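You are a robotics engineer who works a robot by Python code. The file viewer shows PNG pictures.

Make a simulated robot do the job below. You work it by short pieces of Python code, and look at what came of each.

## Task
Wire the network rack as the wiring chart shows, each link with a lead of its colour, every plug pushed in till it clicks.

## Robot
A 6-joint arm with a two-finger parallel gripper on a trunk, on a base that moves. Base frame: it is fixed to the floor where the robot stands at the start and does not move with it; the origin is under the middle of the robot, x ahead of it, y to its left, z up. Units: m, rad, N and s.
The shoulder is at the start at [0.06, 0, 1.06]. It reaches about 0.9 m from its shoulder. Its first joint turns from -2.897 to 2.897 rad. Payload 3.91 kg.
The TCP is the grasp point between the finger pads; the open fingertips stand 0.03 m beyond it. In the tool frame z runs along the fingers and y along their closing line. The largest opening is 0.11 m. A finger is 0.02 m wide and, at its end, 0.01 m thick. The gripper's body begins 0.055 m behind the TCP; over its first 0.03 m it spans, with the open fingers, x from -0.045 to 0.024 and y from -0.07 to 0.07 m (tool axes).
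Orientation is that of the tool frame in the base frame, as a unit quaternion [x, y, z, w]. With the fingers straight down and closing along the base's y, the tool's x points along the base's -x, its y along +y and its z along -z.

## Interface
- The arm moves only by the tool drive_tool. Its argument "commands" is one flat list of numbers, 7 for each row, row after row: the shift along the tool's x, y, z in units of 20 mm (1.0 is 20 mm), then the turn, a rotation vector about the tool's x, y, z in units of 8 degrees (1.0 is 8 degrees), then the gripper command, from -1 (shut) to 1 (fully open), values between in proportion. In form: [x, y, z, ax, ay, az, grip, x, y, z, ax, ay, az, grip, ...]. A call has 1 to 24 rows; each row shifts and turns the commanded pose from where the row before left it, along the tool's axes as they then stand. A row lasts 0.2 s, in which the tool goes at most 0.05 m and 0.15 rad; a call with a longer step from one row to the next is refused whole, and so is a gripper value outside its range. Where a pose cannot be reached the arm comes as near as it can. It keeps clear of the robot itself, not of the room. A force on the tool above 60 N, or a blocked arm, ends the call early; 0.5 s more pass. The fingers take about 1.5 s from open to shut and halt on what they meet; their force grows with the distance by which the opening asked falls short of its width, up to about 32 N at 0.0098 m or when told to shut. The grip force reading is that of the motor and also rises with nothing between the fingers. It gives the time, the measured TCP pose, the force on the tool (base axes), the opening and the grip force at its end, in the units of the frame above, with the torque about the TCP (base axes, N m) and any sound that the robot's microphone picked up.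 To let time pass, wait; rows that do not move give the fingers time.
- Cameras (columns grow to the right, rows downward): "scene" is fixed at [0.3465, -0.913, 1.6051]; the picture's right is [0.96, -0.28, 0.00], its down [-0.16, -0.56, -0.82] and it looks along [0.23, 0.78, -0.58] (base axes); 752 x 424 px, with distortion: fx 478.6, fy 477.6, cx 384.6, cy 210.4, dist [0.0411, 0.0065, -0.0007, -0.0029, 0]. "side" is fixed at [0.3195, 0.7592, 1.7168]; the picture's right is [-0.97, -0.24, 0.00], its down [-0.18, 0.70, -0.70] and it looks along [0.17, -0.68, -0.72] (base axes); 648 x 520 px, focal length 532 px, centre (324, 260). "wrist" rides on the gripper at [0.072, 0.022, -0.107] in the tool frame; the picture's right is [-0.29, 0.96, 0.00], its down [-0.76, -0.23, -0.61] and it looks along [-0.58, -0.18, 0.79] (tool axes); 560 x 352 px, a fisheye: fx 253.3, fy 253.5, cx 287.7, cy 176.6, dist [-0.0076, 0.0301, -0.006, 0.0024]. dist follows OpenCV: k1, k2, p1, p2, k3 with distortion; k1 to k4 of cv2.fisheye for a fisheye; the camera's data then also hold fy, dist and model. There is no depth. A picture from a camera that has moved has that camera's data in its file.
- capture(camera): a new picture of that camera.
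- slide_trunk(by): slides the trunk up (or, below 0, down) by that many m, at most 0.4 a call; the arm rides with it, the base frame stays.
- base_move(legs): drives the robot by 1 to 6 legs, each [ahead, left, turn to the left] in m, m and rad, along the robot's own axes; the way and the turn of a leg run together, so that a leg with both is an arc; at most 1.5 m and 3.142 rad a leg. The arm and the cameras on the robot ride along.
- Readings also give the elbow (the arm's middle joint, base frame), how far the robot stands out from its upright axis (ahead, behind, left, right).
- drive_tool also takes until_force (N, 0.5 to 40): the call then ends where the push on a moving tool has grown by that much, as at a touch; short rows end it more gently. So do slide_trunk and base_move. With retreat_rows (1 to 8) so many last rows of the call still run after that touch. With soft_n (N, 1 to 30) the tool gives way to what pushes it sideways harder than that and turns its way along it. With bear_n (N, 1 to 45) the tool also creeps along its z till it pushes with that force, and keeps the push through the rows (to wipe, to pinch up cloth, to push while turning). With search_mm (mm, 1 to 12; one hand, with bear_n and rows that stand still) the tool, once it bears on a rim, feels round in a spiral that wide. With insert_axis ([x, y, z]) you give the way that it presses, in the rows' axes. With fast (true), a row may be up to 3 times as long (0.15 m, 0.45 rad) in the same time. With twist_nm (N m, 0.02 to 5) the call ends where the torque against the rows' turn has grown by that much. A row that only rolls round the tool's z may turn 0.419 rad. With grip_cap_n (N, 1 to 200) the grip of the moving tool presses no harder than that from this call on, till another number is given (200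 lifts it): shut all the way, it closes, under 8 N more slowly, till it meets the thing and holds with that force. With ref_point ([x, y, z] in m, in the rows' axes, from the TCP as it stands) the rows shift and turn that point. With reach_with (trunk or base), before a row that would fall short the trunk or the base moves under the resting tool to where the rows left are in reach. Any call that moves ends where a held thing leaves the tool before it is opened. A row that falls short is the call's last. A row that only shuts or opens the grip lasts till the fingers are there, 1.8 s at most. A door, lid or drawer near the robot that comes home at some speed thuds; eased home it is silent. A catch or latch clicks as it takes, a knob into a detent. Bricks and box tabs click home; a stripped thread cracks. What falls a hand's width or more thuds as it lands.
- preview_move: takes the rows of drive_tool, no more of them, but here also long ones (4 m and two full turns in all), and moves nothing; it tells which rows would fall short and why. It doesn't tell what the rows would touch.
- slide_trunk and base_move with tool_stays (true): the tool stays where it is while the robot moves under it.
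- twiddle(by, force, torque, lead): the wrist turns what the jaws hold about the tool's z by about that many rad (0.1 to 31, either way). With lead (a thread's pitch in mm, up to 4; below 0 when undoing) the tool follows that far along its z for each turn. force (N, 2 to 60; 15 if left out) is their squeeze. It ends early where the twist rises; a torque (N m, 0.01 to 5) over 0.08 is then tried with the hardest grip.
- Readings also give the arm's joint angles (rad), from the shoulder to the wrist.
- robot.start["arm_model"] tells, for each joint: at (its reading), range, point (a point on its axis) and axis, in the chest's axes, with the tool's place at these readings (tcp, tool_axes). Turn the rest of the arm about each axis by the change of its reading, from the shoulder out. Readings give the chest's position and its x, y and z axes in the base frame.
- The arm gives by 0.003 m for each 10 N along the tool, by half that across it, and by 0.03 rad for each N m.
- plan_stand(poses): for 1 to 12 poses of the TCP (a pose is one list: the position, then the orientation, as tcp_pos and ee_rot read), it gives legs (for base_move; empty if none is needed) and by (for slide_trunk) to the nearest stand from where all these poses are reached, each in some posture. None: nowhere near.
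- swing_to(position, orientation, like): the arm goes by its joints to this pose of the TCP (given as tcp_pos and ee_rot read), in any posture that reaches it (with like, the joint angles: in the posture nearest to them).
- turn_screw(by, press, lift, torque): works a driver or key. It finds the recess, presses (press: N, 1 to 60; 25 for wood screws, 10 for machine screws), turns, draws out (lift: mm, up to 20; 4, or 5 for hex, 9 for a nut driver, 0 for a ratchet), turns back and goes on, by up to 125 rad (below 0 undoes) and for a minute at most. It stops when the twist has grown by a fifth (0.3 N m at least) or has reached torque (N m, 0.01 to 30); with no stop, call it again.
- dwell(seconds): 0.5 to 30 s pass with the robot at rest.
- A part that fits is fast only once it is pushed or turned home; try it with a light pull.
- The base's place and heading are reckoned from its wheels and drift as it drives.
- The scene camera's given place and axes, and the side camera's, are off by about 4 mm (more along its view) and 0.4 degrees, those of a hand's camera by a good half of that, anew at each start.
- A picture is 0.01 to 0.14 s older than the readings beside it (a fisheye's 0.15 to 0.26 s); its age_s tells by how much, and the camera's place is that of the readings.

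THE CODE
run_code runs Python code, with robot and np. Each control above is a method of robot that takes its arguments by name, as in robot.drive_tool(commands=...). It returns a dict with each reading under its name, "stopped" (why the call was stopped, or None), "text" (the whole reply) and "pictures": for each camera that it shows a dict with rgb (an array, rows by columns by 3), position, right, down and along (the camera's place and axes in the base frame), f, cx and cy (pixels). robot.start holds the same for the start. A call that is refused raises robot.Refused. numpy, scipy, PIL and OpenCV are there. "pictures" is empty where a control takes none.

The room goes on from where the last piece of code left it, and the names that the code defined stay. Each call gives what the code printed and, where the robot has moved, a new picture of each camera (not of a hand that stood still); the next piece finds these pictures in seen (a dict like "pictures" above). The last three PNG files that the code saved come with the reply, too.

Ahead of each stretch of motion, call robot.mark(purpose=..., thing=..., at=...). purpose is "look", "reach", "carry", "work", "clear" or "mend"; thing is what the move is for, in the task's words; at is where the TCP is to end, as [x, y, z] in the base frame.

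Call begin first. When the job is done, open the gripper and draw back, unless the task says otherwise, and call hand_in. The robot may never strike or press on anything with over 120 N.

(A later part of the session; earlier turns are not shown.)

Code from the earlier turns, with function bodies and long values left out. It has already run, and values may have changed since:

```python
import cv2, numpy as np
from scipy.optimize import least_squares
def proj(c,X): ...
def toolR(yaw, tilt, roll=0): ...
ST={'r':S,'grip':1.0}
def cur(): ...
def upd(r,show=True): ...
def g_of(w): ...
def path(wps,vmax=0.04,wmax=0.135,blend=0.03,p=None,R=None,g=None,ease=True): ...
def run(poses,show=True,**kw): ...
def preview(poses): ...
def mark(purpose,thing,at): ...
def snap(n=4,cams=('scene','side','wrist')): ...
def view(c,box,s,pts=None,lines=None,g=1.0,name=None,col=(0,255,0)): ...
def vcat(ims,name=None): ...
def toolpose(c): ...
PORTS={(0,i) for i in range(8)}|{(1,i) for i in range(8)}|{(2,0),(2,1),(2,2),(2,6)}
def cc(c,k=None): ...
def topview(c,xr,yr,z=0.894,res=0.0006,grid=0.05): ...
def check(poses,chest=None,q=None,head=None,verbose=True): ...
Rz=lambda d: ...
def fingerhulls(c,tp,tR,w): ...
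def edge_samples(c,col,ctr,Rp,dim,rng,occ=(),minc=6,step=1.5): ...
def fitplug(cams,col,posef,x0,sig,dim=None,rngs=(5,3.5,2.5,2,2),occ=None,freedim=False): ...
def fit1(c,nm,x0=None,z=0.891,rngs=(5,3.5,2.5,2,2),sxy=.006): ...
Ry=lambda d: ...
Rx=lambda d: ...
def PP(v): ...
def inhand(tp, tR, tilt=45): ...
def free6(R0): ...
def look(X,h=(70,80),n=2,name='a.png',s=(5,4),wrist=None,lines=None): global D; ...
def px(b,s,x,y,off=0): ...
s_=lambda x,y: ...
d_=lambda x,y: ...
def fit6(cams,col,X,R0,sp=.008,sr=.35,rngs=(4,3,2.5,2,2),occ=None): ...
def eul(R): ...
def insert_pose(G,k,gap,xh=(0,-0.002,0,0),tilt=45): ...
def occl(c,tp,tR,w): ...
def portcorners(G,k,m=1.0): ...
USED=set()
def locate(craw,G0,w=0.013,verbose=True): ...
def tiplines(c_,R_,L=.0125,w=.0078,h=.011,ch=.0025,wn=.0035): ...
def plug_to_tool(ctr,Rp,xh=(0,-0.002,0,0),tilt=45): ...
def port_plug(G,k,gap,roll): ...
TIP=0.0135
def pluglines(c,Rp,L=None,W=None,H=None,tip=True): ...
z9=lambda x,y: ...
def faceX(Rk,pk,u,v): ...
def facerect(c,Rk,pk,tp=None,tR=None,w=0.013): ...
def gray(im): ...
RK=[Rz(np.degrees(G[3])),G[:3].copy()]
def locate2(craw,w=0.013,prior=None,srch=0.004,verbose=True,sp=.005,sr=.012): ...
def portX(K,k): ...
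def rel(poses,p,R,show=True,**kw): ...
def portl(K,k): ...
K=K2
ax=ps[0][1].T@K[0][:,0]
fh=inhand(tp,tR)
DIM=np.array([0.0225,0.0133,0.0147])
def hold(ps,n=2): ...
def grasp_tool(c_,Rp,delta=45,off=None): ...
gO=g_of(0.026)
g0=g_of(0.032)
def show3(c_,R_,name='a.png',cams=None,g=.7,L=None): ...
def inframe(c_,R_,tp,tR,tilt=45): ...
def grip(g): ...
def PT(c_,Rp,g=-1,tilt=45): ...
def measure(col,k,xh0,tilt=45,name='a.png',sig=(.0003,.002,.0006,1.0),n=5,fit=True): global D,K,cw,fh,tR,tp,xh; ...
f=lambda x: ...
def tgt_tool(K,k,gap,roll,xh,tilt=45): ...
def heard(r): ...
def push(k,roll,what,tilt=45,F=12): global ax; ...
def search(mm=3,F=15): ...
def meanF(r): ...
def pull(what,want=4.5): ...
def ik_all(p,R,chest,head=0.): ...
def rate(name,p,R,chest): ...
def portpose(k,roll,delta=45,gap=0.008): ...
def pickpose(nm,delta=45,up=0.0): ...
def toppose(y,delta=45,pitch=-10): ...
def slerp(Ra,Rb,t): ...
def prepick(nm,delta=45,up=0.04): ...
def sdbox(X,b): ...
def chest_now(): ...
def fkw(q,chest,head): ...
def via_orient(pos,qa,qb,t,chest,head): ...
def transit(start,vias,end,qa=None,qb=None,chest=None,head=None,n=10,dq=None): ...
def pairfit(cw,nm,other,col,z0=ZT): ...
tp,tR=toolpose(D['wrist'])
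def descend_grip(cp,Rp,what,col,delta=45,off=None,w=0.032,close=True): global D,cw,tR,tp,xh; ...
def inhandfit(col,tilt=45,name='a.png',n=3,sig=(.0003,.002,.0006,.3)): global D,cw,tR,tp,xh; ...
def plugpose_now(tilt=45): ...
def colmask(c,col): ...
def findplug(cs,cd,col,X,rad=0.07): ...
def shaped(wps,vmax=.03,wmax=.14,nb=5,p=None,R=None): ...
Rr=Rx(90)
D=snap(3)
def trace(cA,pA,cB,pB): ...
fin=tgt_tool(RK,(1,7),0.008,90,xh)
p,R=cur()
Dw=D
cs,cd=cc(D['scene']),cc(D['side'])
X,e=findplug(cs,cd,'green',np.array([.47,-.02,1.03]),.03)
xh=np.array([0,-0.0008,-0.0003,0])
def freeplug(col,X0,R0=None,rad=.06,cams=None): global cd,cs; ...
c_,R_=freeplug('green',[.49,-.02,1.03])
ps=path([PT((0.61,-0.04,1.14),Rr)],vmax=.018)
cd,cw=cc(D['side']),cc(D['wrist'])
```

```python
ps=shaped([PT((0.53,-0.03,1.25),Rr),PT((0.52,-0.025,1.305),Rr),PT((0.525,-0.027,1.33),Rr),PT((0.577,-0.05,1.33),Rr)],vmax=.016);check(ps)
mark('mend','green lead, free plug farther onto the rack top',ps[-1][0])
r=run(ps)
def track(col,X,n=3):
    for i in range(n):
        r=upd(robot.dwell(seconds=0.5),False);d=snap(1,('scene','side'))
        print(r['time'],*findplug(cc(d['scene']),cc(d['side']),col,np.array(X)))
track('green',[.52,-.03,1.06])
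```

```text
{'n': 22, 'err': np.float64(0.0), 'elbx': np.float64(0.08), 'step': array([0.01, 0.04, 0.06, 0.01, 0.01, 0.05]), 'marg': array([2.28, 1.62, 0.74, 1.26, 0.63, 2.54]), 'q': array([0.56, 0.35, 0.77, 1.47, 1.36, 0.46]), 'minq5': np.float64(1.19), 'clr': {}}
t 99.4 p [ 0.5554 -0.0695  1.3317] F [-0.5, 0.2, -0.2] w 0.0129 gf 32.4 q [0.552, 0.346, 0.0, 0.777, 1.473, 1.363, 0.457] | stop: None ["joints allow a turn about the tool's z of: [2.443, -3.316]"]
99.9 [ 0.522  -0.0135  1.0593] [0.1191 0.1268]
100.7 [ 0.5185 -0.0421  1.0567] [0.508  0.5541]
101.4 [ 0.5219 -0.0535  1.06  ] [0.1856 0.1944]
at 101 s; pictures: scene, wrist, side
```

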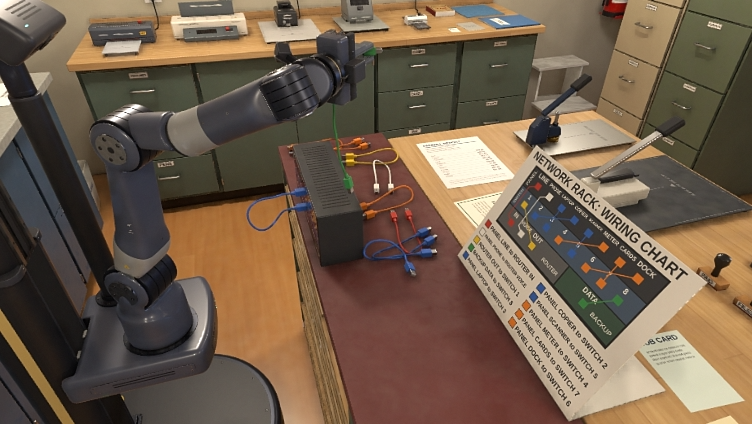

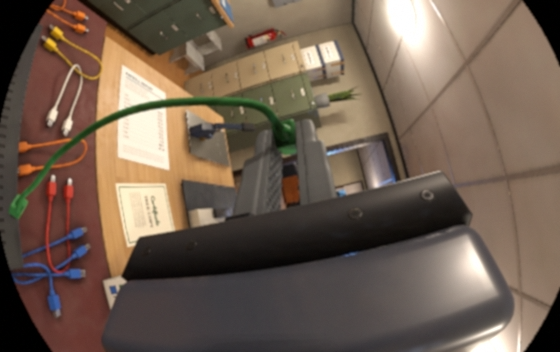

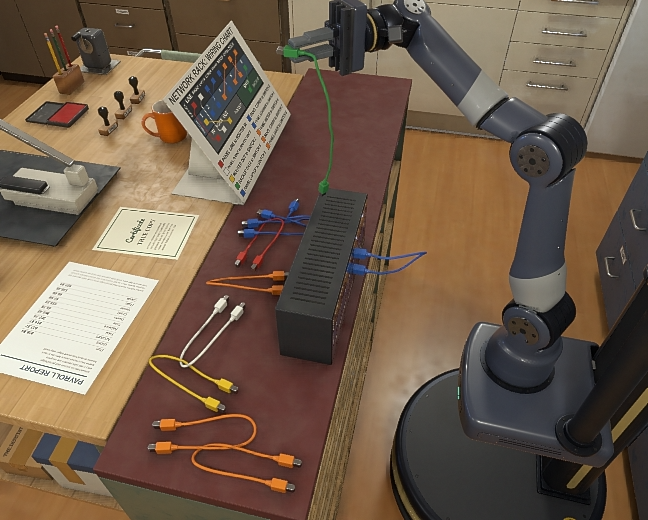

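```python
ps=shaped([PT((0.581,-0.05,1.30),Rr),PT((0.565,-0.05,1.26),Rr),PT((0.52,-0.052,1.19),Rr),PT((0.45,-0.06,1.11),Rr),PT((0.407,-0.068,1.05),Rr)],vmax=.019);check(ps)
mark('carry','green lead to SWITCH 8',ps[-1][0])
r=run(ps);upd(robot.dwell(seconds=0.5),False)
look([0.47,-0.04,1.02],h=(45,40),s=(7,5.6))
c_,R_=freeplug('green',[.50,-.03,1.03],rad=.04)
```

```text
{'n': 22, 'err': np.float64(0.0), 'elbx': np.float64(0.061), 'step': array([0.03, 0.03, 0.08, 0.01, 0.03, 0.06]), 'marg': array([1.94, 1.56, 0.73, 1.28, 0.32, 2.54]), 'q': array([ 0.92,  0.11,  1.92,  1.51,  1.69, -0.46]), 'minq5': np.float64(1.26), 'clr': {}}
t 106.7 p [ 0.3859 -0.0916  1.0505] F [0.1, 0.5, 0.1] w 0.0129 gf 32.2 q [0.92, 0.108, 0.0, 1.913, 1.508, 1.691, -0.452] | stop: None ["joints allow a turn about the tool's z of: [3.316, -2.443]"]
boxes (278, 157, 368, 237) (291, 160, 403, 260) second starts at 634
free plug [ 0.5014 -0.0308  1.0259] [-7.4 -0.3 -9. ] 0.03 [16, 22]
at 107 s; pictures: scene, wrist, side, a.png
```

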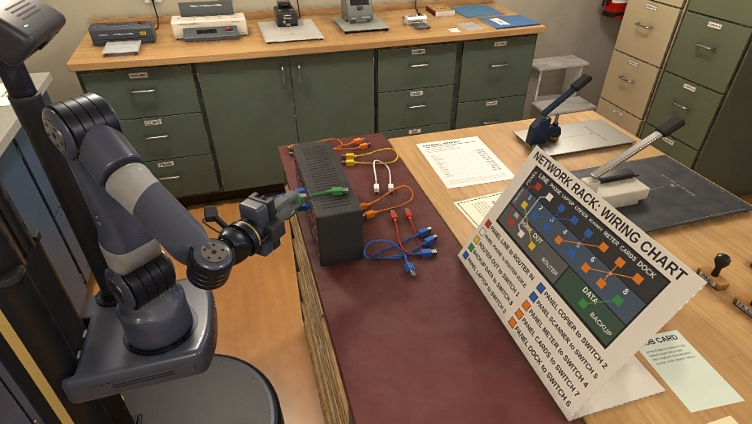

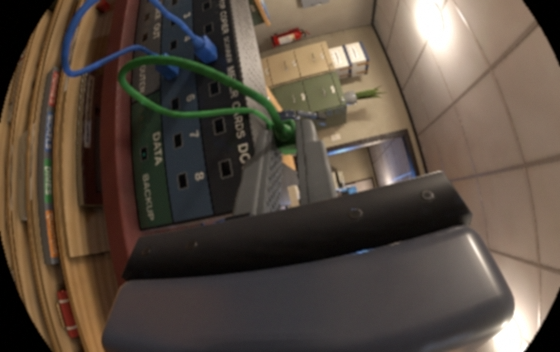

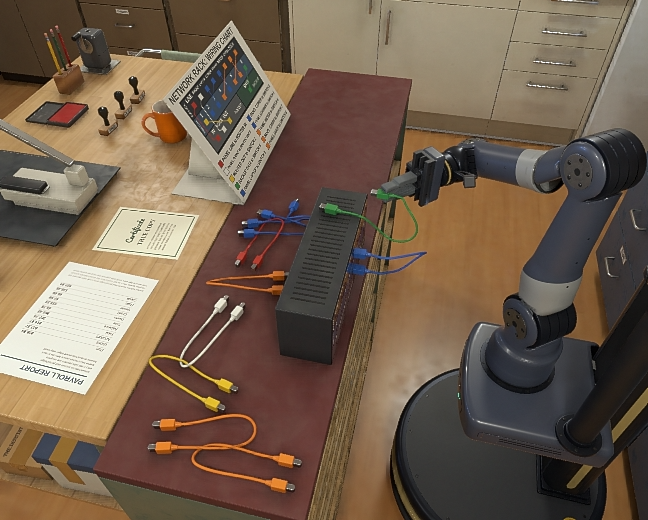

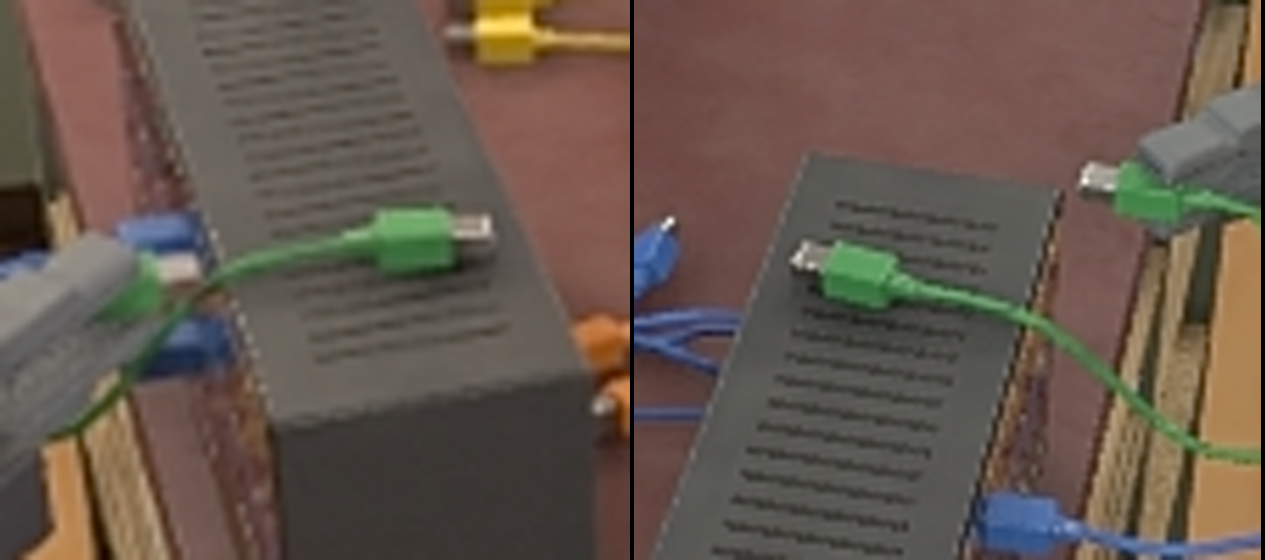

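```python
def handfit(cw,tp,tR,col,x0,tilt=45,flat=False):
    fh=inhand(tp,tR,tilt);dim=DIM[[0,2,1]] if flat else DIM
    occ=[h for s_,h in fingerhulls(cw,tp,tR,dim[1])];x=np.array(x0,float);b=0.
    for rng in(3.5,2.5,2,2):
        E=edge_samples(cw,col,*fh(x),dim,rng,occ)
        if len(E)<4: print('few edges',len(E));return np.array(x0,float)
        e=[np.array(z) for z in zip(*E)]
        def f(v):
            c_,R_=fh([x0[0],v[0],v[1],x0[3]]);r=((proj(cw,e[0]*dim@R_.T+c_)-e[1])*e[2]).sum(1)+v[2]
            return np.r_[np.sign(r)*np.sqrt(2*np.log1p((r/.5)**2/2)),(v[0]-x0[1])/.002,(v[1]+.0003)/.0002,(v[2]-.4)/.5]
        s=least_squares(f,[x[1],x[2],b],x_scale=[.001,.001,1]);x=np.array([x0[0],s.x[0],s.x[1],x0[3]]);b=s.x[2]
    print('xh',x,'edge bias px',round(b,2),len(E));return x
def measure(col,k,tilt=45,flat=False,name='b.png',n=4,fit=True):
    global Dw,K,cw,xh,fh,tp,tR
    Dw=snap(n,('wrist',));tp,tR=toolpose(Dw['wrist']);cw=cc(Dw['wrist'])
    K=locate2(Dw['wrist']);fh=inhand(tp,tR,tilt)
    if fit: xh=handfit(cw,tp,tR,col,xh,tilt,flat)
    c_,R_=fh(xh);print('tip-port',K[0].T@(c_+R_[:,0]*(TIP+DIM[0]/2)-portX(K,k)),eul(K[0].T@R_))
    L=pluglines(c_,R_,*(DIM[[0,2,1]] if flat else DIM),tip=False)+[portl(K,k_) for k_ in PORTS];u=proj(cw,c_)[0];b=(u[0]-45,u[1]-45,u[0]+50,u[1]+35)
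    view(cw,b,5,g=.55,lines=L,name=name)
fin=tgt_tool(RK,(1,7),0.006,90,xh)
ps=path([(fin[0]+[-.003,0,.04],fin[1],-1),(*fin,-1)],vmax=.02,blend=.012);check(ps)
mark('carry','green lead to SWITCH 8',fin[0])
r=run(hold(ps,3))
measure('green',(1,7))
look([0.46,-0.04,1.0],h=(40,35),s=(6,4.8))
c_,R_=freeplug('green',[.50,-.03,1.03],rad=.04)
```

```text
{'n': 7, 'err': np.float64(0.0), 'elbx': np.float64(0.07), 'step': array([0.  , 0.05, 0.02, 0.01, 0.01, 0.06]), 'marg': array([1.94, 1.6 , 0.62, 1.36, 0.32, 2.18]), 'q': array([ 0.91,  0.36,  2.03,  1.47,  1.66, -0.82]), 'minq5': np.float64(1.57), 'clr': {('rack', 'fing'): (0.02, 6)}}
t 109.3 p [ 0.3936 -0.0946  0.946 ] F [0.1, 0.1, -0.1] w 0.0129 gf 32.0 q [0.902, 0.356, 0.0, 2.03, 1.477, 1.658, -0.817] | stop: None ['mean force: [-0.12, -0.4, -0.06]', "joints allow a turn about the tool's z of: [3.84, -2.094]"]
patches 11 shift [ 0.0004  0.0005 -0.0005] rot [0.0006 0.0002 0.0014] med px 0.07
xh [ 0.     -0.0009 -0.0003  0.    ] edge bias px 0.53 15
tip-port [-0.0036 -0.0025  0.0007] [-0.  -0.  90.1]
boxes (279, 170, 359, 240) (302, 175, 402, 262) second starts at 484
free plug [ 0.501  -0.0305  1.0262] [ -6.8   0.6 -10.8] 0.04 [16, 22]
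at 109 s; pictures: scene, wrist, side, b.png, a.png
```

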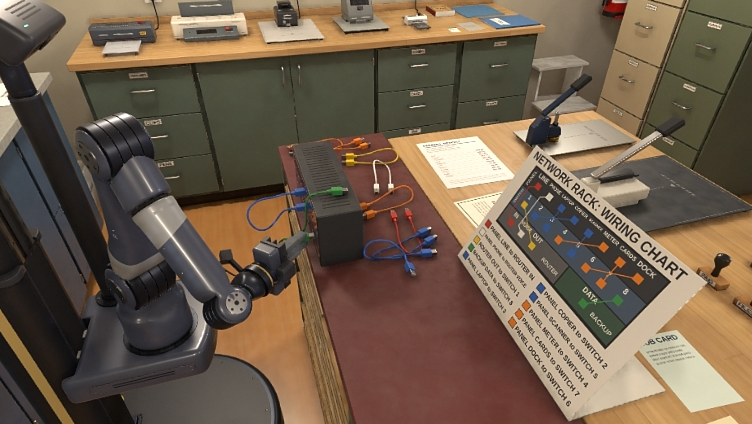

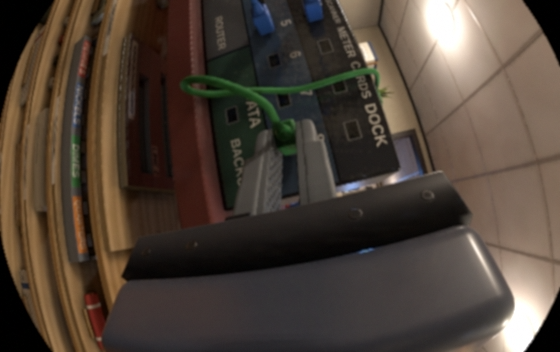

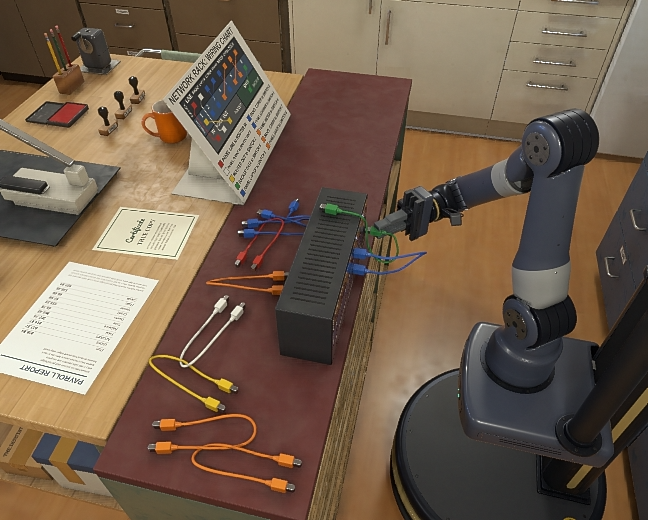

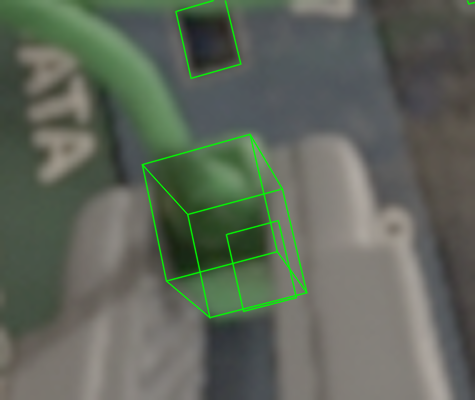

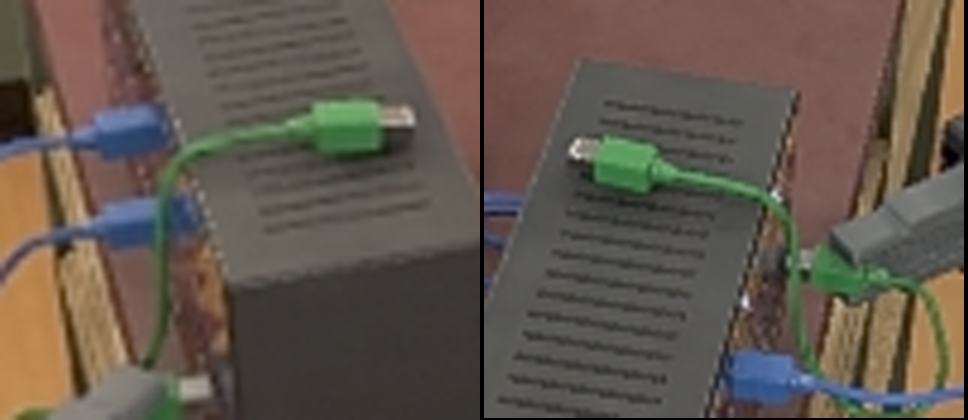

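```python
def pull(what,want=4.5):
    F0=meanF(ST['r'])@K[0][:,0];dist=float(np.clip((want-F0)*0.00036,0.0015,0.0055));p0=cur()[0]
    mark('work',what+', light pull',cur()[0]-K[0][:,0]*dist)
    r=upd(robot.drive_tool(commands=[*map(float,-ax*dist/0.02),0,0,0,-1]+[0,0,0,0,0,0,-1]*3),False)
    print('pull',round(dist,4),'F',meanF(r),'moved',cur()[0]-p0,heard(r),r['stopped']);return meanF(r)@K[0][:,0]
def plugin(k,roll,what,tilt=45):
    r=push(k,roll,what,tilt)
    if not heard(r): print('NO SNAP');return False
    f=pull(what)
    if f>1.8: USED.add(k);return True
    print('WEAK');return False
ok=plugin((1,7),90,'green plug into SWITCH 8')
```

```text
t 111.6 p [ 0.4093 -0.0935  0.9454] F [-4.2, 0.7, 1.0] w 0.0129 gf 32.6 q [0.859, 0.377, 0.0, 1.998, 1.504, 1.635, -0.81] | stop: stopped in row 7: the force on the tool changed by as much as was asked; the commanded pose now lies on the row's line, as far along as the tool got ["joints allow a turn about the tool's z of: [3.665, -2.094]", 'heard: snap', "stopped in row 7: the force on the tool changed by as much as was asked; the commanded pose now lies on the row's line, as far along as the tool got"]
short of home 0.0030427765913295557
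pull 0.0031 F [ 3.97 -0.28  1.33] moved [-0.0002  0.0003  0.    ] [] None
at 112 s; pictures: scene, wrist, side
```

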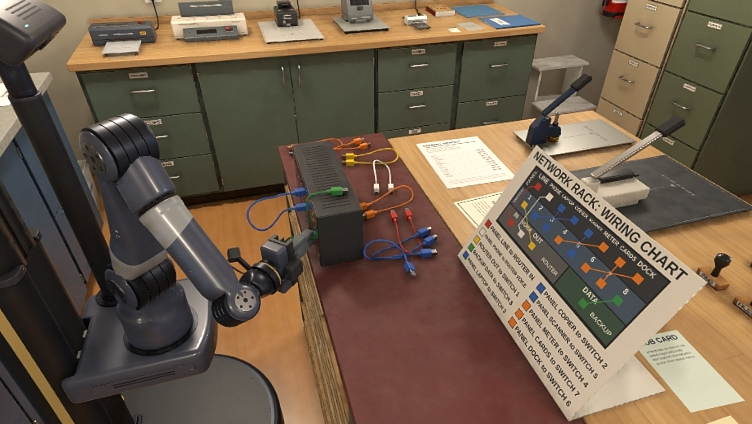

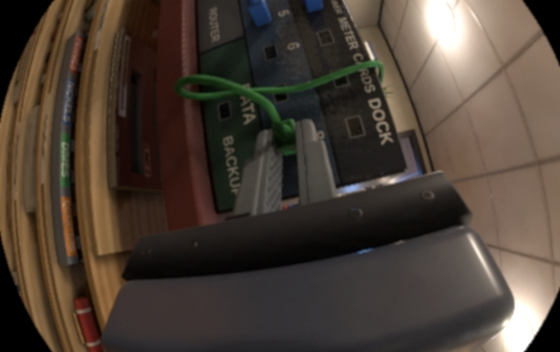

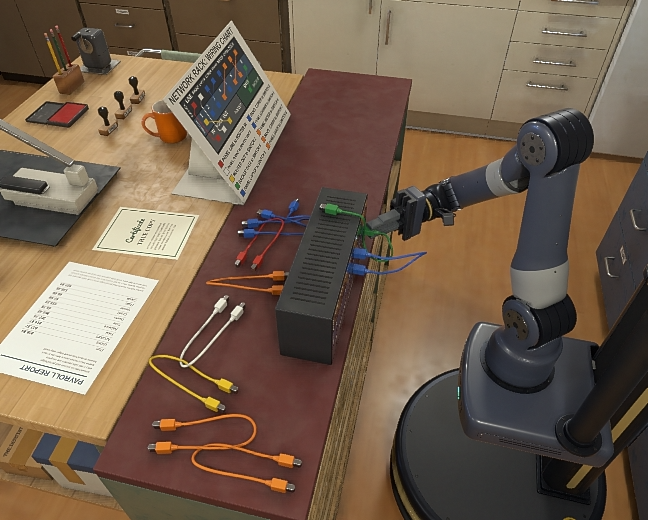

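```python
FL=DIM[[0,2,1]]
def to_top(c_,R_,what,delta=45,side=-1,go=True):
    """from a rolled insertion up to the free plug; side: -1 hand on the right"""
    p,R=cur();pg,Rg=grasp_tool(c_,R_,delta,np.zeros(3));pre=pg+[0,0,.04]-R_[:,0]*.008
    st=(p-R[:,2]*.04,R,gO)
    v1=np.array([max(0.39,st[0][0]),st[0][1]+side*.005,1.07]);v2=np.array([(v1[0]+pre[0])/2+.005,v1[1]*.4+pre[1]*.6,pre[2]+.02])
    Rm=slerp(R,Rg,.45);wps=[st,(v1,slerp(R,Rg,.35),g0),(v2,slerp(R,Rg,.8),g0),(pre,Rg,g0)]
    ps=path(wps,g=gO,vmax=.035,wmax=.135,blend=.02);o=check(ps)
    if go:
        mark('clear',what+', first plug',st[0]);grip(gO)
        mark('reach',what+', second plug',pg);r=run(hold(ps,3) if len(ps)<22 else ps)
    return ps
def topfit(col,c_,R_,flat,name='a.png'):
    global D,cs,cd,cw,tp,tR
    D=snap(3);cs,cd,cw=cc(D['scene']),cc(D['side']),cc(D['wrist']);tp,tR=toolpose(D['wrist'])
    dim=FL if flat else DIM;f6=free6(R_)
    for c in(cs,cd):c['sig']=1.0
    occ=[[],[h for s_,h in fingerhulls(cs,tp,tR,.032)],[h for s_,h in fingerhulls(cd,tp,tR,.032)]]
    x,o=fitplug([cw,cs,cd],col,f6,[*c_,0,0,0],[.002]*3+[.1,.05,.05],dim=dim,rngs=(6,4,3,2,2),occ=occ);c2,R2=f6(x)
    print('top fit',c2,eul(R2),'shift',c2-c_,round(o['med'],2),o['n'])
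    show3(c2,R2,name,L=pluglines(c2,R2,*dim,tip=False));return c2,R2
c_=np.array([0.501,-0.0305,1.0255]);R_=Rz(-7)
ps=to_top(c_,R_,'green lead',go=False);preview(ps)
for z in (1.09,1.05,1.0,0.95,0.92):
    print(z,rate('',np.array([.388,-.034,z]),toolR(0,45),ST['r']['chest position']))
```

```text
{'n': 14, 'err': np.float64(0.0), 'elbx': np.float64(-0.021), 'step': array([0.15, 0.11, 0.08, 0.25, 0.09, 0.16]), 'marg': array([1.88, 1.31, 0.66, 1.4 , 0.31, 2.18]), 'q': array([ 0.04, -0.11,  1.55, -0.08,  0.92,  0.11]), 'minq5': np.float64(0.82), 'clr': {('rack', 'fing'): (0.016, 0)}}
14 every row is in reach
1.09  !E(1.70,1.01,e-0.09)
1.05  !E(1.82,0.90,e-0.09)
1.0  !E(1.96,0.75,e-0.09)
0.95  !E(2.09,0.58,e-0.07)
0.92 (2.16,0.47,e-0.06)
at 112 s; pictures: scene, wrist, side
```

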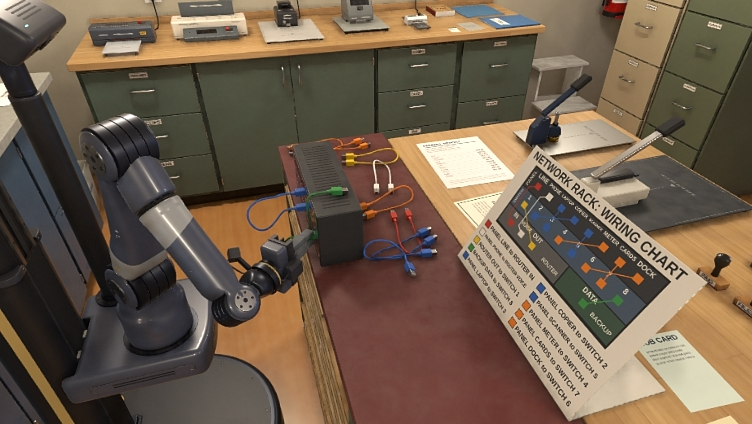

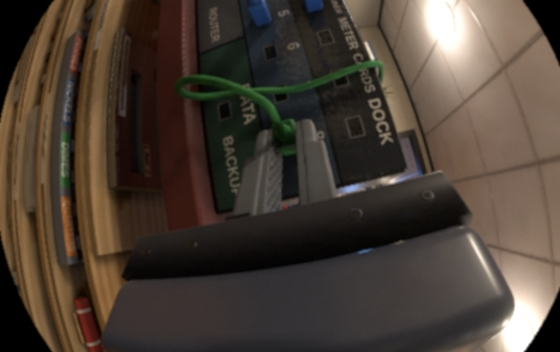

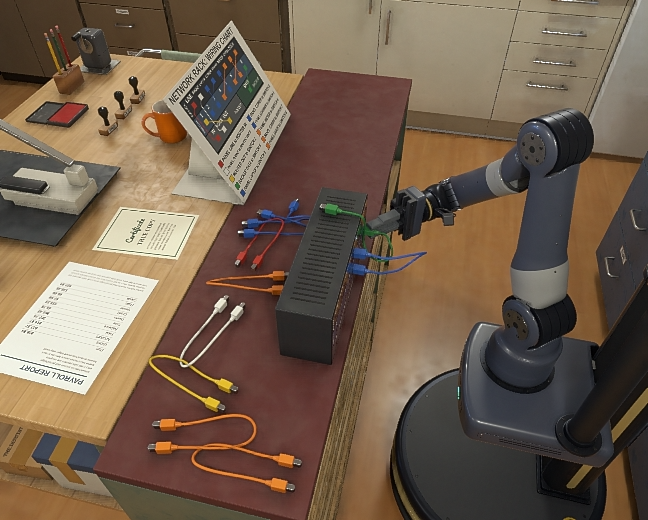

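```python
ps=to_top(c_,R_,'green lead')
c2,R2=topfit('green',c_,R_,True)
```

```text
{'n': 14, 'err': np.float64(0.0), 'elbx': np.float64(-0.021), 'step': array([0.15, 0.11, 0.08, 0.25, 0.09, 0.16]), 'marg': array([1.88, 1.31, 0.66, 1.4 , 0.31, 2.18]), 'q': array([ 0.04, -0.11,  1.55, -0.08,  0.92,  0.11]), 'minq5': np.float64(0.82), 'clr': {('rack', 'fing'): (0.016, 0)}}
t 113.5 p [ 0.4094 -0.0923  0.9468] F [0.0, 0.1, 0.9] w 0.0258 gf 0.0 q [0.86, 0.372, 0.0, 2.007, 1.51, 1.632, -0.813] | stop: None ['mean force: [-0.07, -0.09, 0.44]', "joints allow a turn about the tool's z of: [3.665, -2.094]"]
t 116.9 p [ 0.4682 -0.0261  1.0838] F [-0.2, 0.7, -0.6] w 0.032 gf 0.1 q [0.033, -0.115, 0.0, 1.559, -0.082, 0.925, 0.115] | stop: None ['mean force: [0.24, 0.02, 0.17]', "joints allow a turn about the tool's z of: [2.793, -3.142]"]
top fit [ 0.5015 -0.0308  1.027 ] [-6.8  1.5  3.5] shift [ 0.0005 -0.0003  0.0015] 0.16 [55, 18, 18]
at 117 s; pictures: scene, wrist, side, a.png
```

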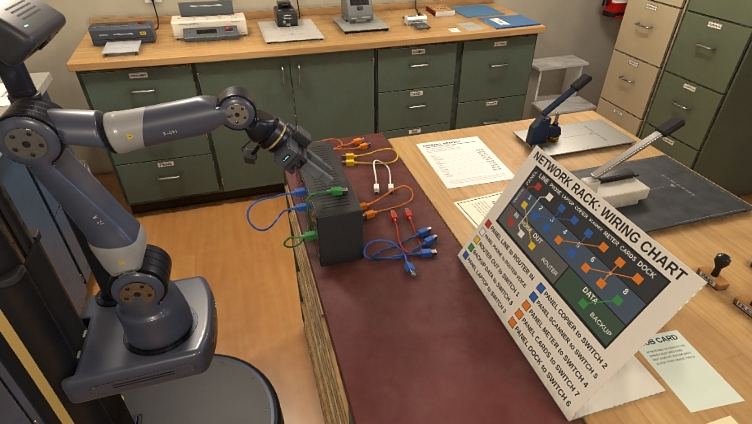

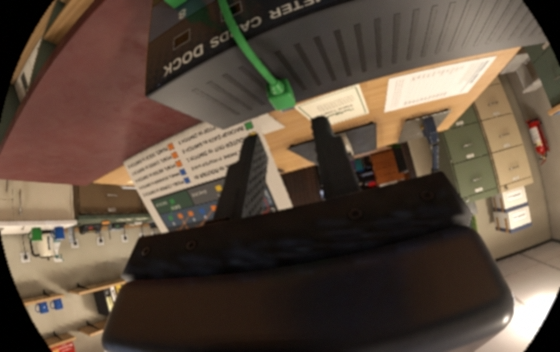

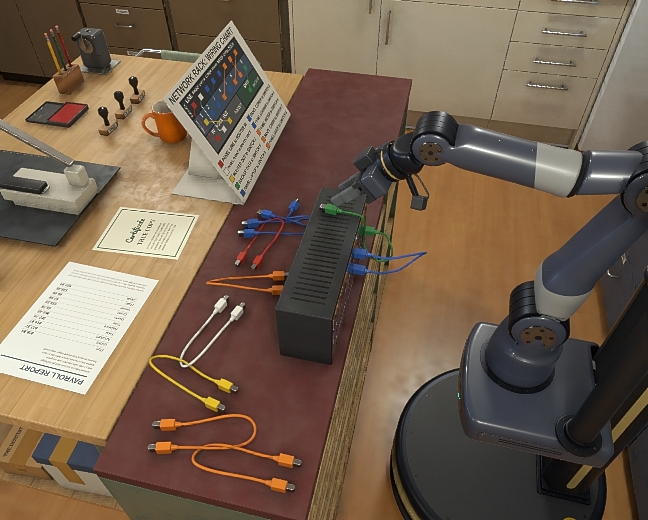

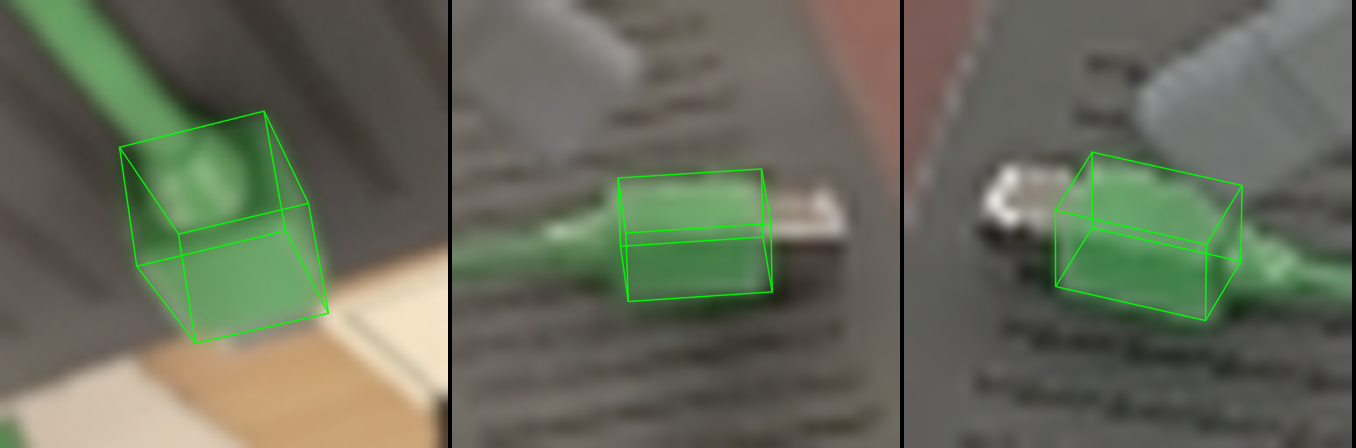

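```python
r=descend_grip([0.5015,-0.0308,1.0265],Rz(-7)@Ry(0.5),'green lead, second plug','green')
print(r['gripper_width'])
if 0.0135<r['gripper_width']<0.0155:
    c0,R0=plugpose_now()
    def tgt_tool(K,k,gap,roll,xh,tilt=45):
        Rp=K[0]@Rx(roll);b=Rp@np.array([0,-0.0002,0.0005])
        return plug_to_tool(portX(K,k)+b-Rp[:,0]*(gap+TIP+DIM[0]/2),Rp,xh,tilt)
    fin=(*tgt_tool(RK,(2,6),0.006,0,xh),-1)
    ps=path([PT(c0+[-.006,0,.02],R0),PT((0.44,-0.032,1.05),Ry(14)),PT((0.405,-0.034,1.025),Ry(17)),PT((0.403,-0.034,0.97),Ry(10)),PT((0.405,-0.034,0.93),Ry(2)),fin],vmax=.022,blend=.012)
    o=check(ps)
    if o['elbx']>-0.075:
        mark('carry','green lead to BACKUP DATA',fin[0])
        r=run(hold(ps,3))
        measure('green',(2,6),flat=True)
```

```text
{('rack', 'fing'): (0.004, 3)} 0.0
t 118.1 p [ 0.483  -0.0289  1.0472] F [-0.2, -0.3, 0.0] w 0.032 gf 0.1 q [0.042, -0.073, 0.0, 1.635, -0.079, 0.801, 0.11] | stop: None ["joints allow a turn about the tool's z of: [2.793, -3.142]"]
t 118.9 p [ 0.483  -0.0287  1.0471] F [0.1, 0.6, 0.5] w 0.0148 gf 32.7 q [0.042, -0.073, 0.0, 1.637, -0.079, 0.799, 0.11] | stop: None ['mean force: [-0.06, 0.37, 0.19]', "joints allow a turn about the tool's z of: [2.793, -3.142]"]
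0.0148
{'n': 13, 'err': np.float64(0.0), 'elbx': np.float64(-0.071), 'step': array([0.03, 0.03, 0.1 , 0.07, 0.14, 0.09]), 'marg': array([2.66, 1.18, 0.51, 2.54, 0.77, 2.57]), 'q': array([ 0.2 , -0.25,  2.14,  0.32,  0.49, -0.43]), 'minq5': np.float64(0.39), 'clr': {('rack', 'fing'): (0.012, 0), ('table', 'fing'): (0.016, 12)}}
t 122.2 p [ 0.3916 -0.0325  0.9251] F [0.1, -0.6, 0.9] w 0.0147 gf 32.4 q [0.187, -0.25, 0.0, 2.142, 0.29, 0.492, -0.396] | stop: None ['mean force: [0.41, -0.06, -0.17]', "joints allow a turn about the tool's z of: [3.316, -2.618]"]
patches 11 shift [-0.0024 -0.0001  0.0004] rot [ 0.0041 -0.004  -0.0006] med px 0.07
xh [-0.     -0.0016 -0.0003  0.    ] edge bias px 0.03 19
tip-port [-0.0049 -0.0005  0.0017] [-0.1  0.3 -0.2]
at 122 s; pictures: scene, wrist, side, b.png
```

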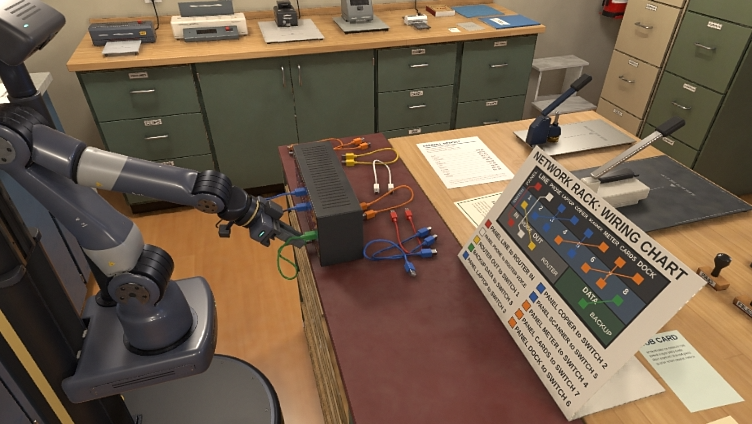

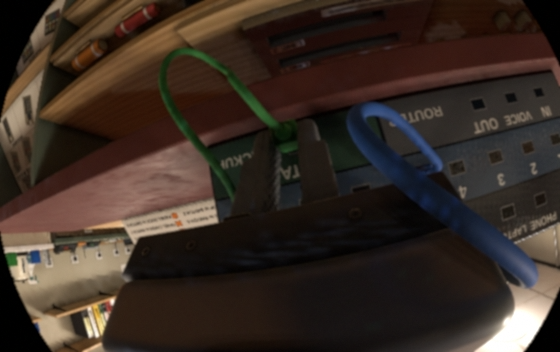

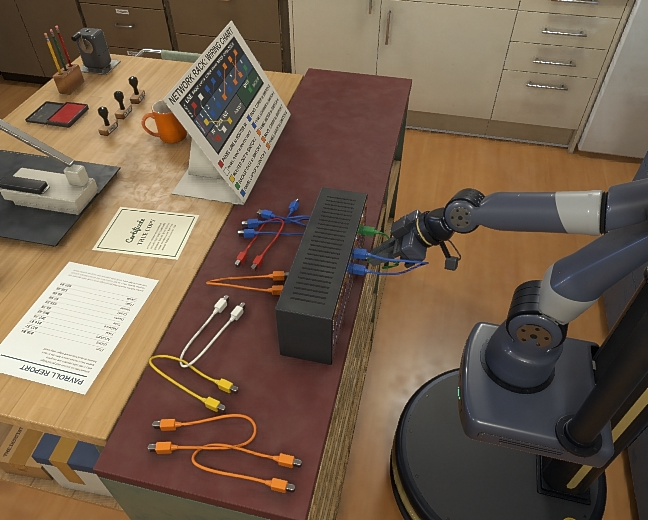

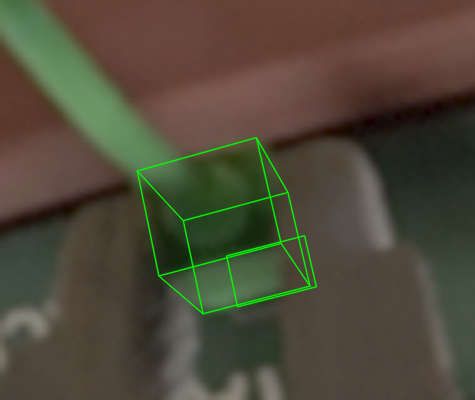

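```python
ok=plugin((2,6),0,'green plug into BACKUP DATA')
D=snap(3,('scene','side'))
vcat([topview(D['side'],(0.53,0.79),(-0.28,0.14),res=.0004),topview(D['scene'],(0.53,0.79),(-0.28,0.14),res=.0004)],'a.png');
```

```text
t 124.1 p [ 0.4095 -0.0339  0.9246] F [-7.5, 1.3, 0.4] w 0.0147 gf 32.3 q [0.178, -0.187, 0.0, 2.105, 0.311, 0.468, -0.41] | stop: None ["joints allow a turn about the tool's z of: [3.316, -2.618]", 'heard: snap']
short of home -0.0009245015677183695
pull 0.0043 F [2.08 1.32 0.12] moved [-0.0001  0.0001 -0.0003] [] None
at 125 s; pictures: scene, wrist, side, a.png
```

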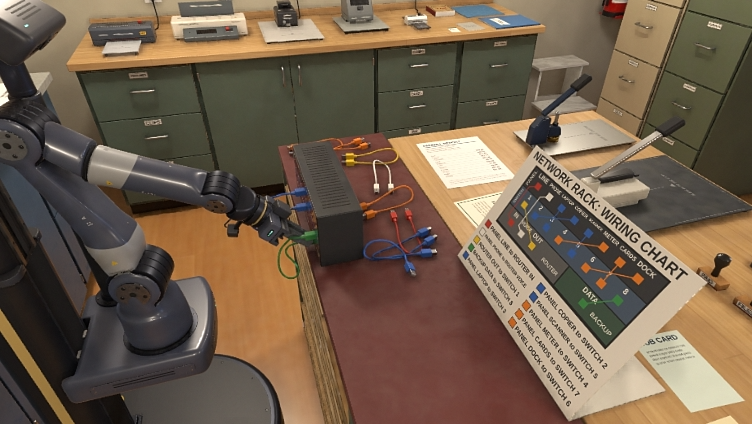

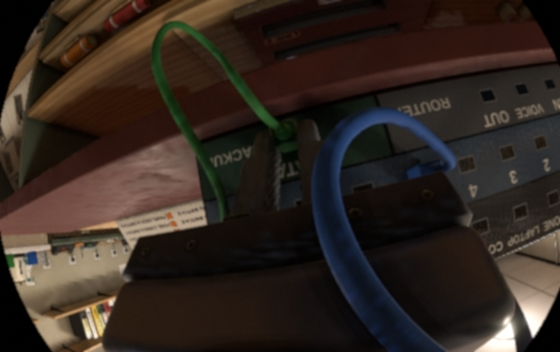

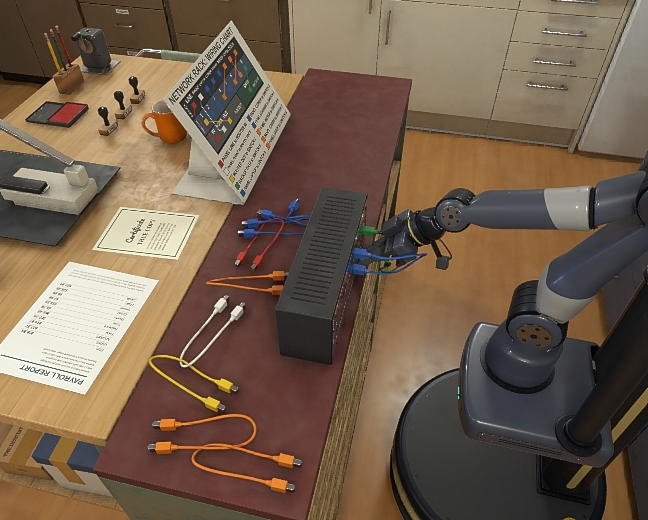

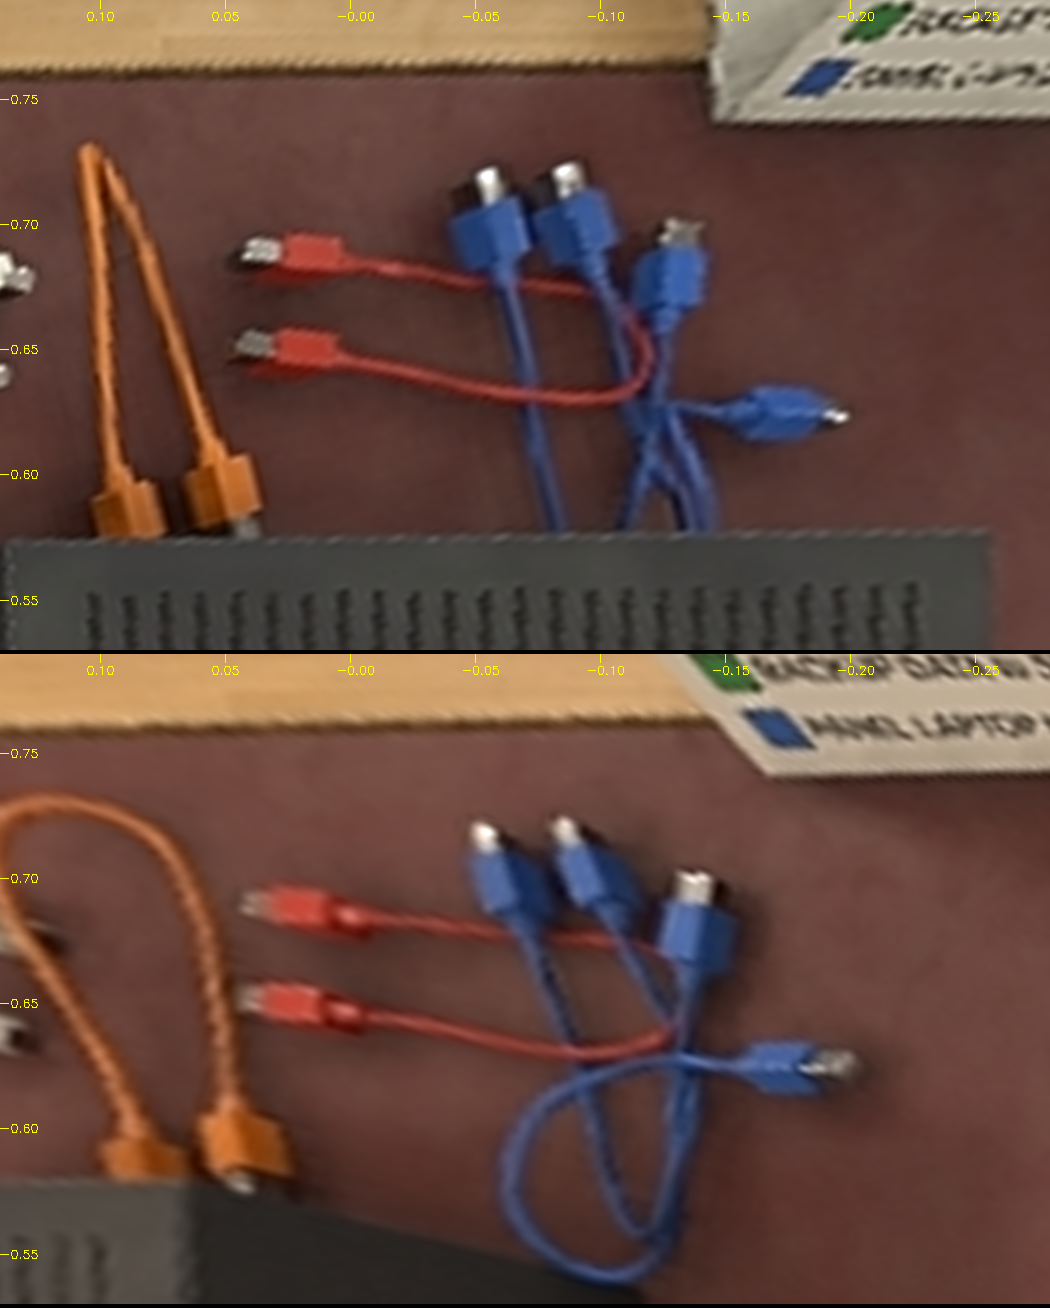

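```python
for b in [(0.04,0.17),(0.02,0.15),(0.04,0.22),(0,0.15),(0.05,0.10)]:
    print('base',b)
    for z in(0.95,1.03):
        ch=(*b,z);print('  z',z,*[rate(n+'/%d'%d,*pickpose(n,d,.04),ch) for n,d in(('o3',45),('o3',52),('o1',45),('o6',45),('y1',45),('wh1',45))])
    for z in(0.88,0.95):
        ch=(*b,z);print('  z',z,rate('SW7',*portpose((1,6),90),ch),rate('top',*toppose(-.03,50,0),ch),rate('CARDS',*portpose((0,6),0,50),ch),rate('SW6',*portpose((1,5),0),ch),rate('SW4',*portpose((1,3),-90),ch),rate('METER',*portpose((0,5),0,50),ch))
```

```text
base (0.04, 0.17)
  z 0.95 o3/45 !P(0.35,2.33,e0.38) o3/52 !P(0.49,2.17,e0.36) o1/45(1.45,0.38,e0.21) o6/45 !P(0.78,2.09,e0.31) y1/45 !RP(0.03,2.45,e0.40) wh1/45(0.79,1.79,e0.33)
  z 1.03 o3/45 !P(0.47,2.15,e0.39) o3/52 !P(0.62,2.00,e0.38) o1/45 !S(1.51,0.22,e0.25) o6/45(0.86,1.93,e0.32) y1/45 !RP(0.03,2.35,e0.41) wh1/45(0.87,1.65,e0.35)
  z 0.88 SW7(1.74,1.87,e0.12) top(1.56,1.04,e0.04) CARDS(1.80,1.08,e0.02) SW6(2.03,0.89,e-0.00) SW4(2.48,1.41,e0.06) METER(1.86,1.04,e-0.01)
  z 0.95 SW7(1.76,1.81,e0.14) top(1.73,0.85,e0.06) CARDS(1.96,0.89,e0.03) SW6(2.17,0.71,e0.03) SW4(2.52,1.54,e0.19) METER(2.03,0.85,e0.01)
base (0.02, 0.15)
  z 0.95 o3/45 !RP(0.09,2.46,e0.40) o3/52 !P(0.32,2.26,e0.38) o1/45(1.34,0.43,e0.23) o6/45 !P(0.59,2.16,e0.32) y1/45 !RP(0.03,2.43,e0.40) wh1/45(0.63,1.86,e0.35)
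  z 1.03 o3/45 !P(0.28,2.25,e0.41) o3/52 !P(0.47,2.07,e0.39) o1/45 !S(1.41,0.27,e0.26) o6/45 !P(0.69,2.00,e0.34) y1/45 !RP(0.03,2.33,e0.41) wh1/45(0.72,1.73,e0.36)
  z 0.88 SW7(1.78,1.82,e0.13) top(1.55,1.00,e0.05) CARDS(1.80,1.02,e0.01) SW6(2.03,0.80,e-0.01) SW4(2.40,1.43,e0.09) METER(1.86,0.97,e-0.02)
  z 0.95 SW7(1.80,1.77,e0.16) top(1.72,0.81,e0.06) CARDS(1.97,0.83,e0.03) SW6(2.17,0.62,e0.02) SW4(2.44,1.52,e0.19) METER(2.03,0.78,e0.00)
base (0.04, 0.22)
  z 0.95 o3/45 !P(0.25,2.34,e0.39) o3/52 !P(0.42,2.19,e0.37) o1/45 !S(1.53,0.32,e0.20) o6/45 !P(0.90,2.06,e0.30) y1/45 !RP(0.03,2.48,e0.40) wh1/45(0.85,1.71,e0.33)
  z 1.03 o3/45 !P(0.39,2.16,e0.39) o3/52 !P(0.55,2.01,e0.38) o1/45 !S(1.60,0.14,e0.24) o6/45(0.98,1.89,e0.32) y1/45 !P(0.18,2.30,e0.41) wh1/45(0.93,1.58,e0.35)
  z 0.88 SW7(1.57,1.92,e0.13) top(1.47,1.09,e0.07) CARDS(1.70,1.12,e0.05) SW6(1.93,0.95,e0.03) SW4(2.52,1.25,e0.05) METER(1.78,1.09,e0.02)
  z 0.95 SW7(1.59,1.87,e0.14) top(1.64,0.91,e0.08) CARDS(1.85,0.95,e0.06) SW6(2.07,0.80,e0.06) SW4 !F(2.57,1.53,e0.21) METER(1.94,0.91,e0.04)
base (0, 0.15)
  z 0.95 o3/45 !RP(0.03,2.48,e0.41) o3/52 !RP(0.03,2.40,e0.40) o1/45(1.27,0.44,e0.24) o6/45 !P(0.45,2.23,e0.34) y1/45 !RP(0.03,2.43,e0.40) wh1/45(0.48,1.91,e0.36)
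  z 1.03 o3/45 !RP(0.03,2.37,e0.42) o3/52 !P(0.26,2.18,e0.40) o1/45 !S(1.34,0.28,e0.27) o6/45 !P(0.56,2.07,e0.35) y1/45 !RP(0.03,2.33,e0.41) wh1/45(0.59,1.77,e0.37)
  z 0.88 SW7(1.75,1.79,e0.14) top(1.50,0.98,e0.06) CARDS(1.77,0.98,e0.02) SW6(1.99,0.76,e-0.00) SW4(2.35,1.40,e0.10) METER(1.83,0.94,e-0.01)
  z 0.95 SW7(1.76,1.75,e0.17) top(1.67,0.79,e0.07) CARDS(1.93,0.79,e0.04) SW6(2.13,0.58,e0.03) SW4(2.38,1.50,e0.20) METER(1.99,0.74,e0.01)
base (0.05, 0.1)
  z 0.95 o3/45 !P(0.49,2.29,e0.37) o3/52 !P(0.62,2.14,e0.35) o1/45(1.33,0.49,e0.22) o6/45 !P(0.59,2.12,e0.31) y1/45 !RP(0.03,2.40,e0.39) wh1/45(0.72,1.88,e0.33)
  z 1.03 o3/45 !P(0.59,2.12,e0.39) o3/52(0.72,1.97,e0.37) o1/45 !S(1.39,0.34,e0.24) o6/45(0.68,1.97,e0.32) y1/45 !RP(0.03,2.30,e0.40) wh1/45(0.80,1.75,e0.35)
  z 0.88 SW7(1.97,1.81,e0.12) top(1.68,0.97,e-0.00) CARDS(1.92,1.02,e-0.04) SW6 !E(2.14,0.80,e-0.07) SW4(2.38,1.59,e0.09) METER !E(1.96,0.98,e-0.07)
  z 0.95 SW7(1.99,1.74,e0.14) top(1.85,0.77,e0.01) CARDS(2.10,0.82,e-0.02) SW6(2.30,0.59,e-0.03) SW4(2.41,1.58,e0.16) METER(2.14,0.77,e-0.06)
at 125 s; pictures: none, as the robot has not moved
```

```python
gU=g_of(0.023)
p,R=cur()
mark('clear','green plug in BACKUP DATA',p-R[:,2]*.024+[0,0,.27])
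grip(gU)
r=run(path([(p-R[:,2]*.024,R,gU)],vmax=.015))
if not r['stopped']:
    r=upd(robot.slide_trunk(by=0.27))
    if not r['stopped']:
        mark('reach','orange lead behind the rack',cur()[0]+[.05,.12,0])
        r=upd(robot.base_move(legs=[[0.05,0.12,0]]));print(r['robot x, y, heading'],r['chest position'])
        p,R=cur();pp,Rg=prepick('o3')
        wps=transit((p,R,gU),[(0.55,0.07,1.16),(0.62,0.06,1.08)],(pp,Rg,g0))[1:]
        ps=path(wps,blend=.03,vmax=.045,wmax=.145);o=check(ps);print(o['Q'][::4].round(2))
        check([(*pickpose('o3'),g0)],q=o['Q'][-1])
```

```text
t 125.6 p [ 0.4079 -0.035   0.9243] F [-0.1, 0.6, 0.1] w 0.0228 gf 0.0 q [0.182, -0.195, 0.0, 2.112, 0.316, 0.466, -0.417] | stop: None ['mean force: [0.94, 0.25, -0.13]', "joints allow a turn about the tool's z of: [3.316, -2.618]"]
t 126.7 p [ 0.3929 -0.0337  0.9426] F [-0.8, 0.0, -0.4] w 0.0228 gf 0.1 q [0.187, -0.271, 0.0, 2.105, 0.283, 0.538, -0.384] | stop: None ["joints allow a turn about the tool's z of: [3.316, -2.618]"]
t 130.5 p [ 0.3929 -0.0336  1.2112] F [-0.4, 0.6, -0.1] w 0.0228 gf 0.0 q [0.188, -0.272, 0.0, 2.101, 0.283, 0.543, -0.382] | stop: None []
t 131.8 p [0.4423 0.0833 1.2116] F [0.3, 0.1, -0.3] w 0.0228 gf 0.1 q [0.19, -0.272, 0.0, 2.101, 0.284, 0.545, -0.386] | stop: None []
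[0.0521, 0.117, 0.008] [0.0482, 0.1151, 1.1285]
{'n': 25, 'err': np.float64(0.0), 'elbx': np.float64(-0.046), 'step': array([0.01, 0.09, 0.08, 0.03, 0.07, 0.15]), 'marg': array([2.68, 0.69, 0.5 , 2.6 , 0.01, 0.15]), 'q': array([ 0.05,  1.37,  0.53, -0.22,  2.  ,  2.85]), 'minq5': np.float64(0.47), 'clr': {}}
[[ 0.19 -0.27  2.1   0.28  0.55 -0.39]
 [ 0.18  0.02  1.86  0.19  0.75  0.11]
 [ 0.16  0.29  1.58  0.12  1.02  0.68]
 [ 0.12  0.54  1.32  0.02  1.27  1.25]
 [ 0.09  0.8   1.04 -0.06  1.52  1.8 ]
 [ 0.06  1.03  0.84 -0.14  1.75  2.31]
 [ 0.05  1.3   0.59 -0.21  1.98  2.8 ]]
{'n': 1, 'err': np.float64(0.0), 'elbx': np.float64(0.414), 'step': array([0.  , 0.04, 0.04, 0.  , 0.08, 0.02]), 'marg': array([2.81, 0.65, 0.54, 2.65, 0.09, 0.14]), 'q': array([ 0.05,  1.41,  0.57, -0.21,  1.92,  2.86]), 'minq5': np.float64(1.82), 'clr': {('table', 'body'): (0.027, 0), ('table', 'fing'): (0.0, 0)}}
at 132 s; pictures: scene, wrist, side
```

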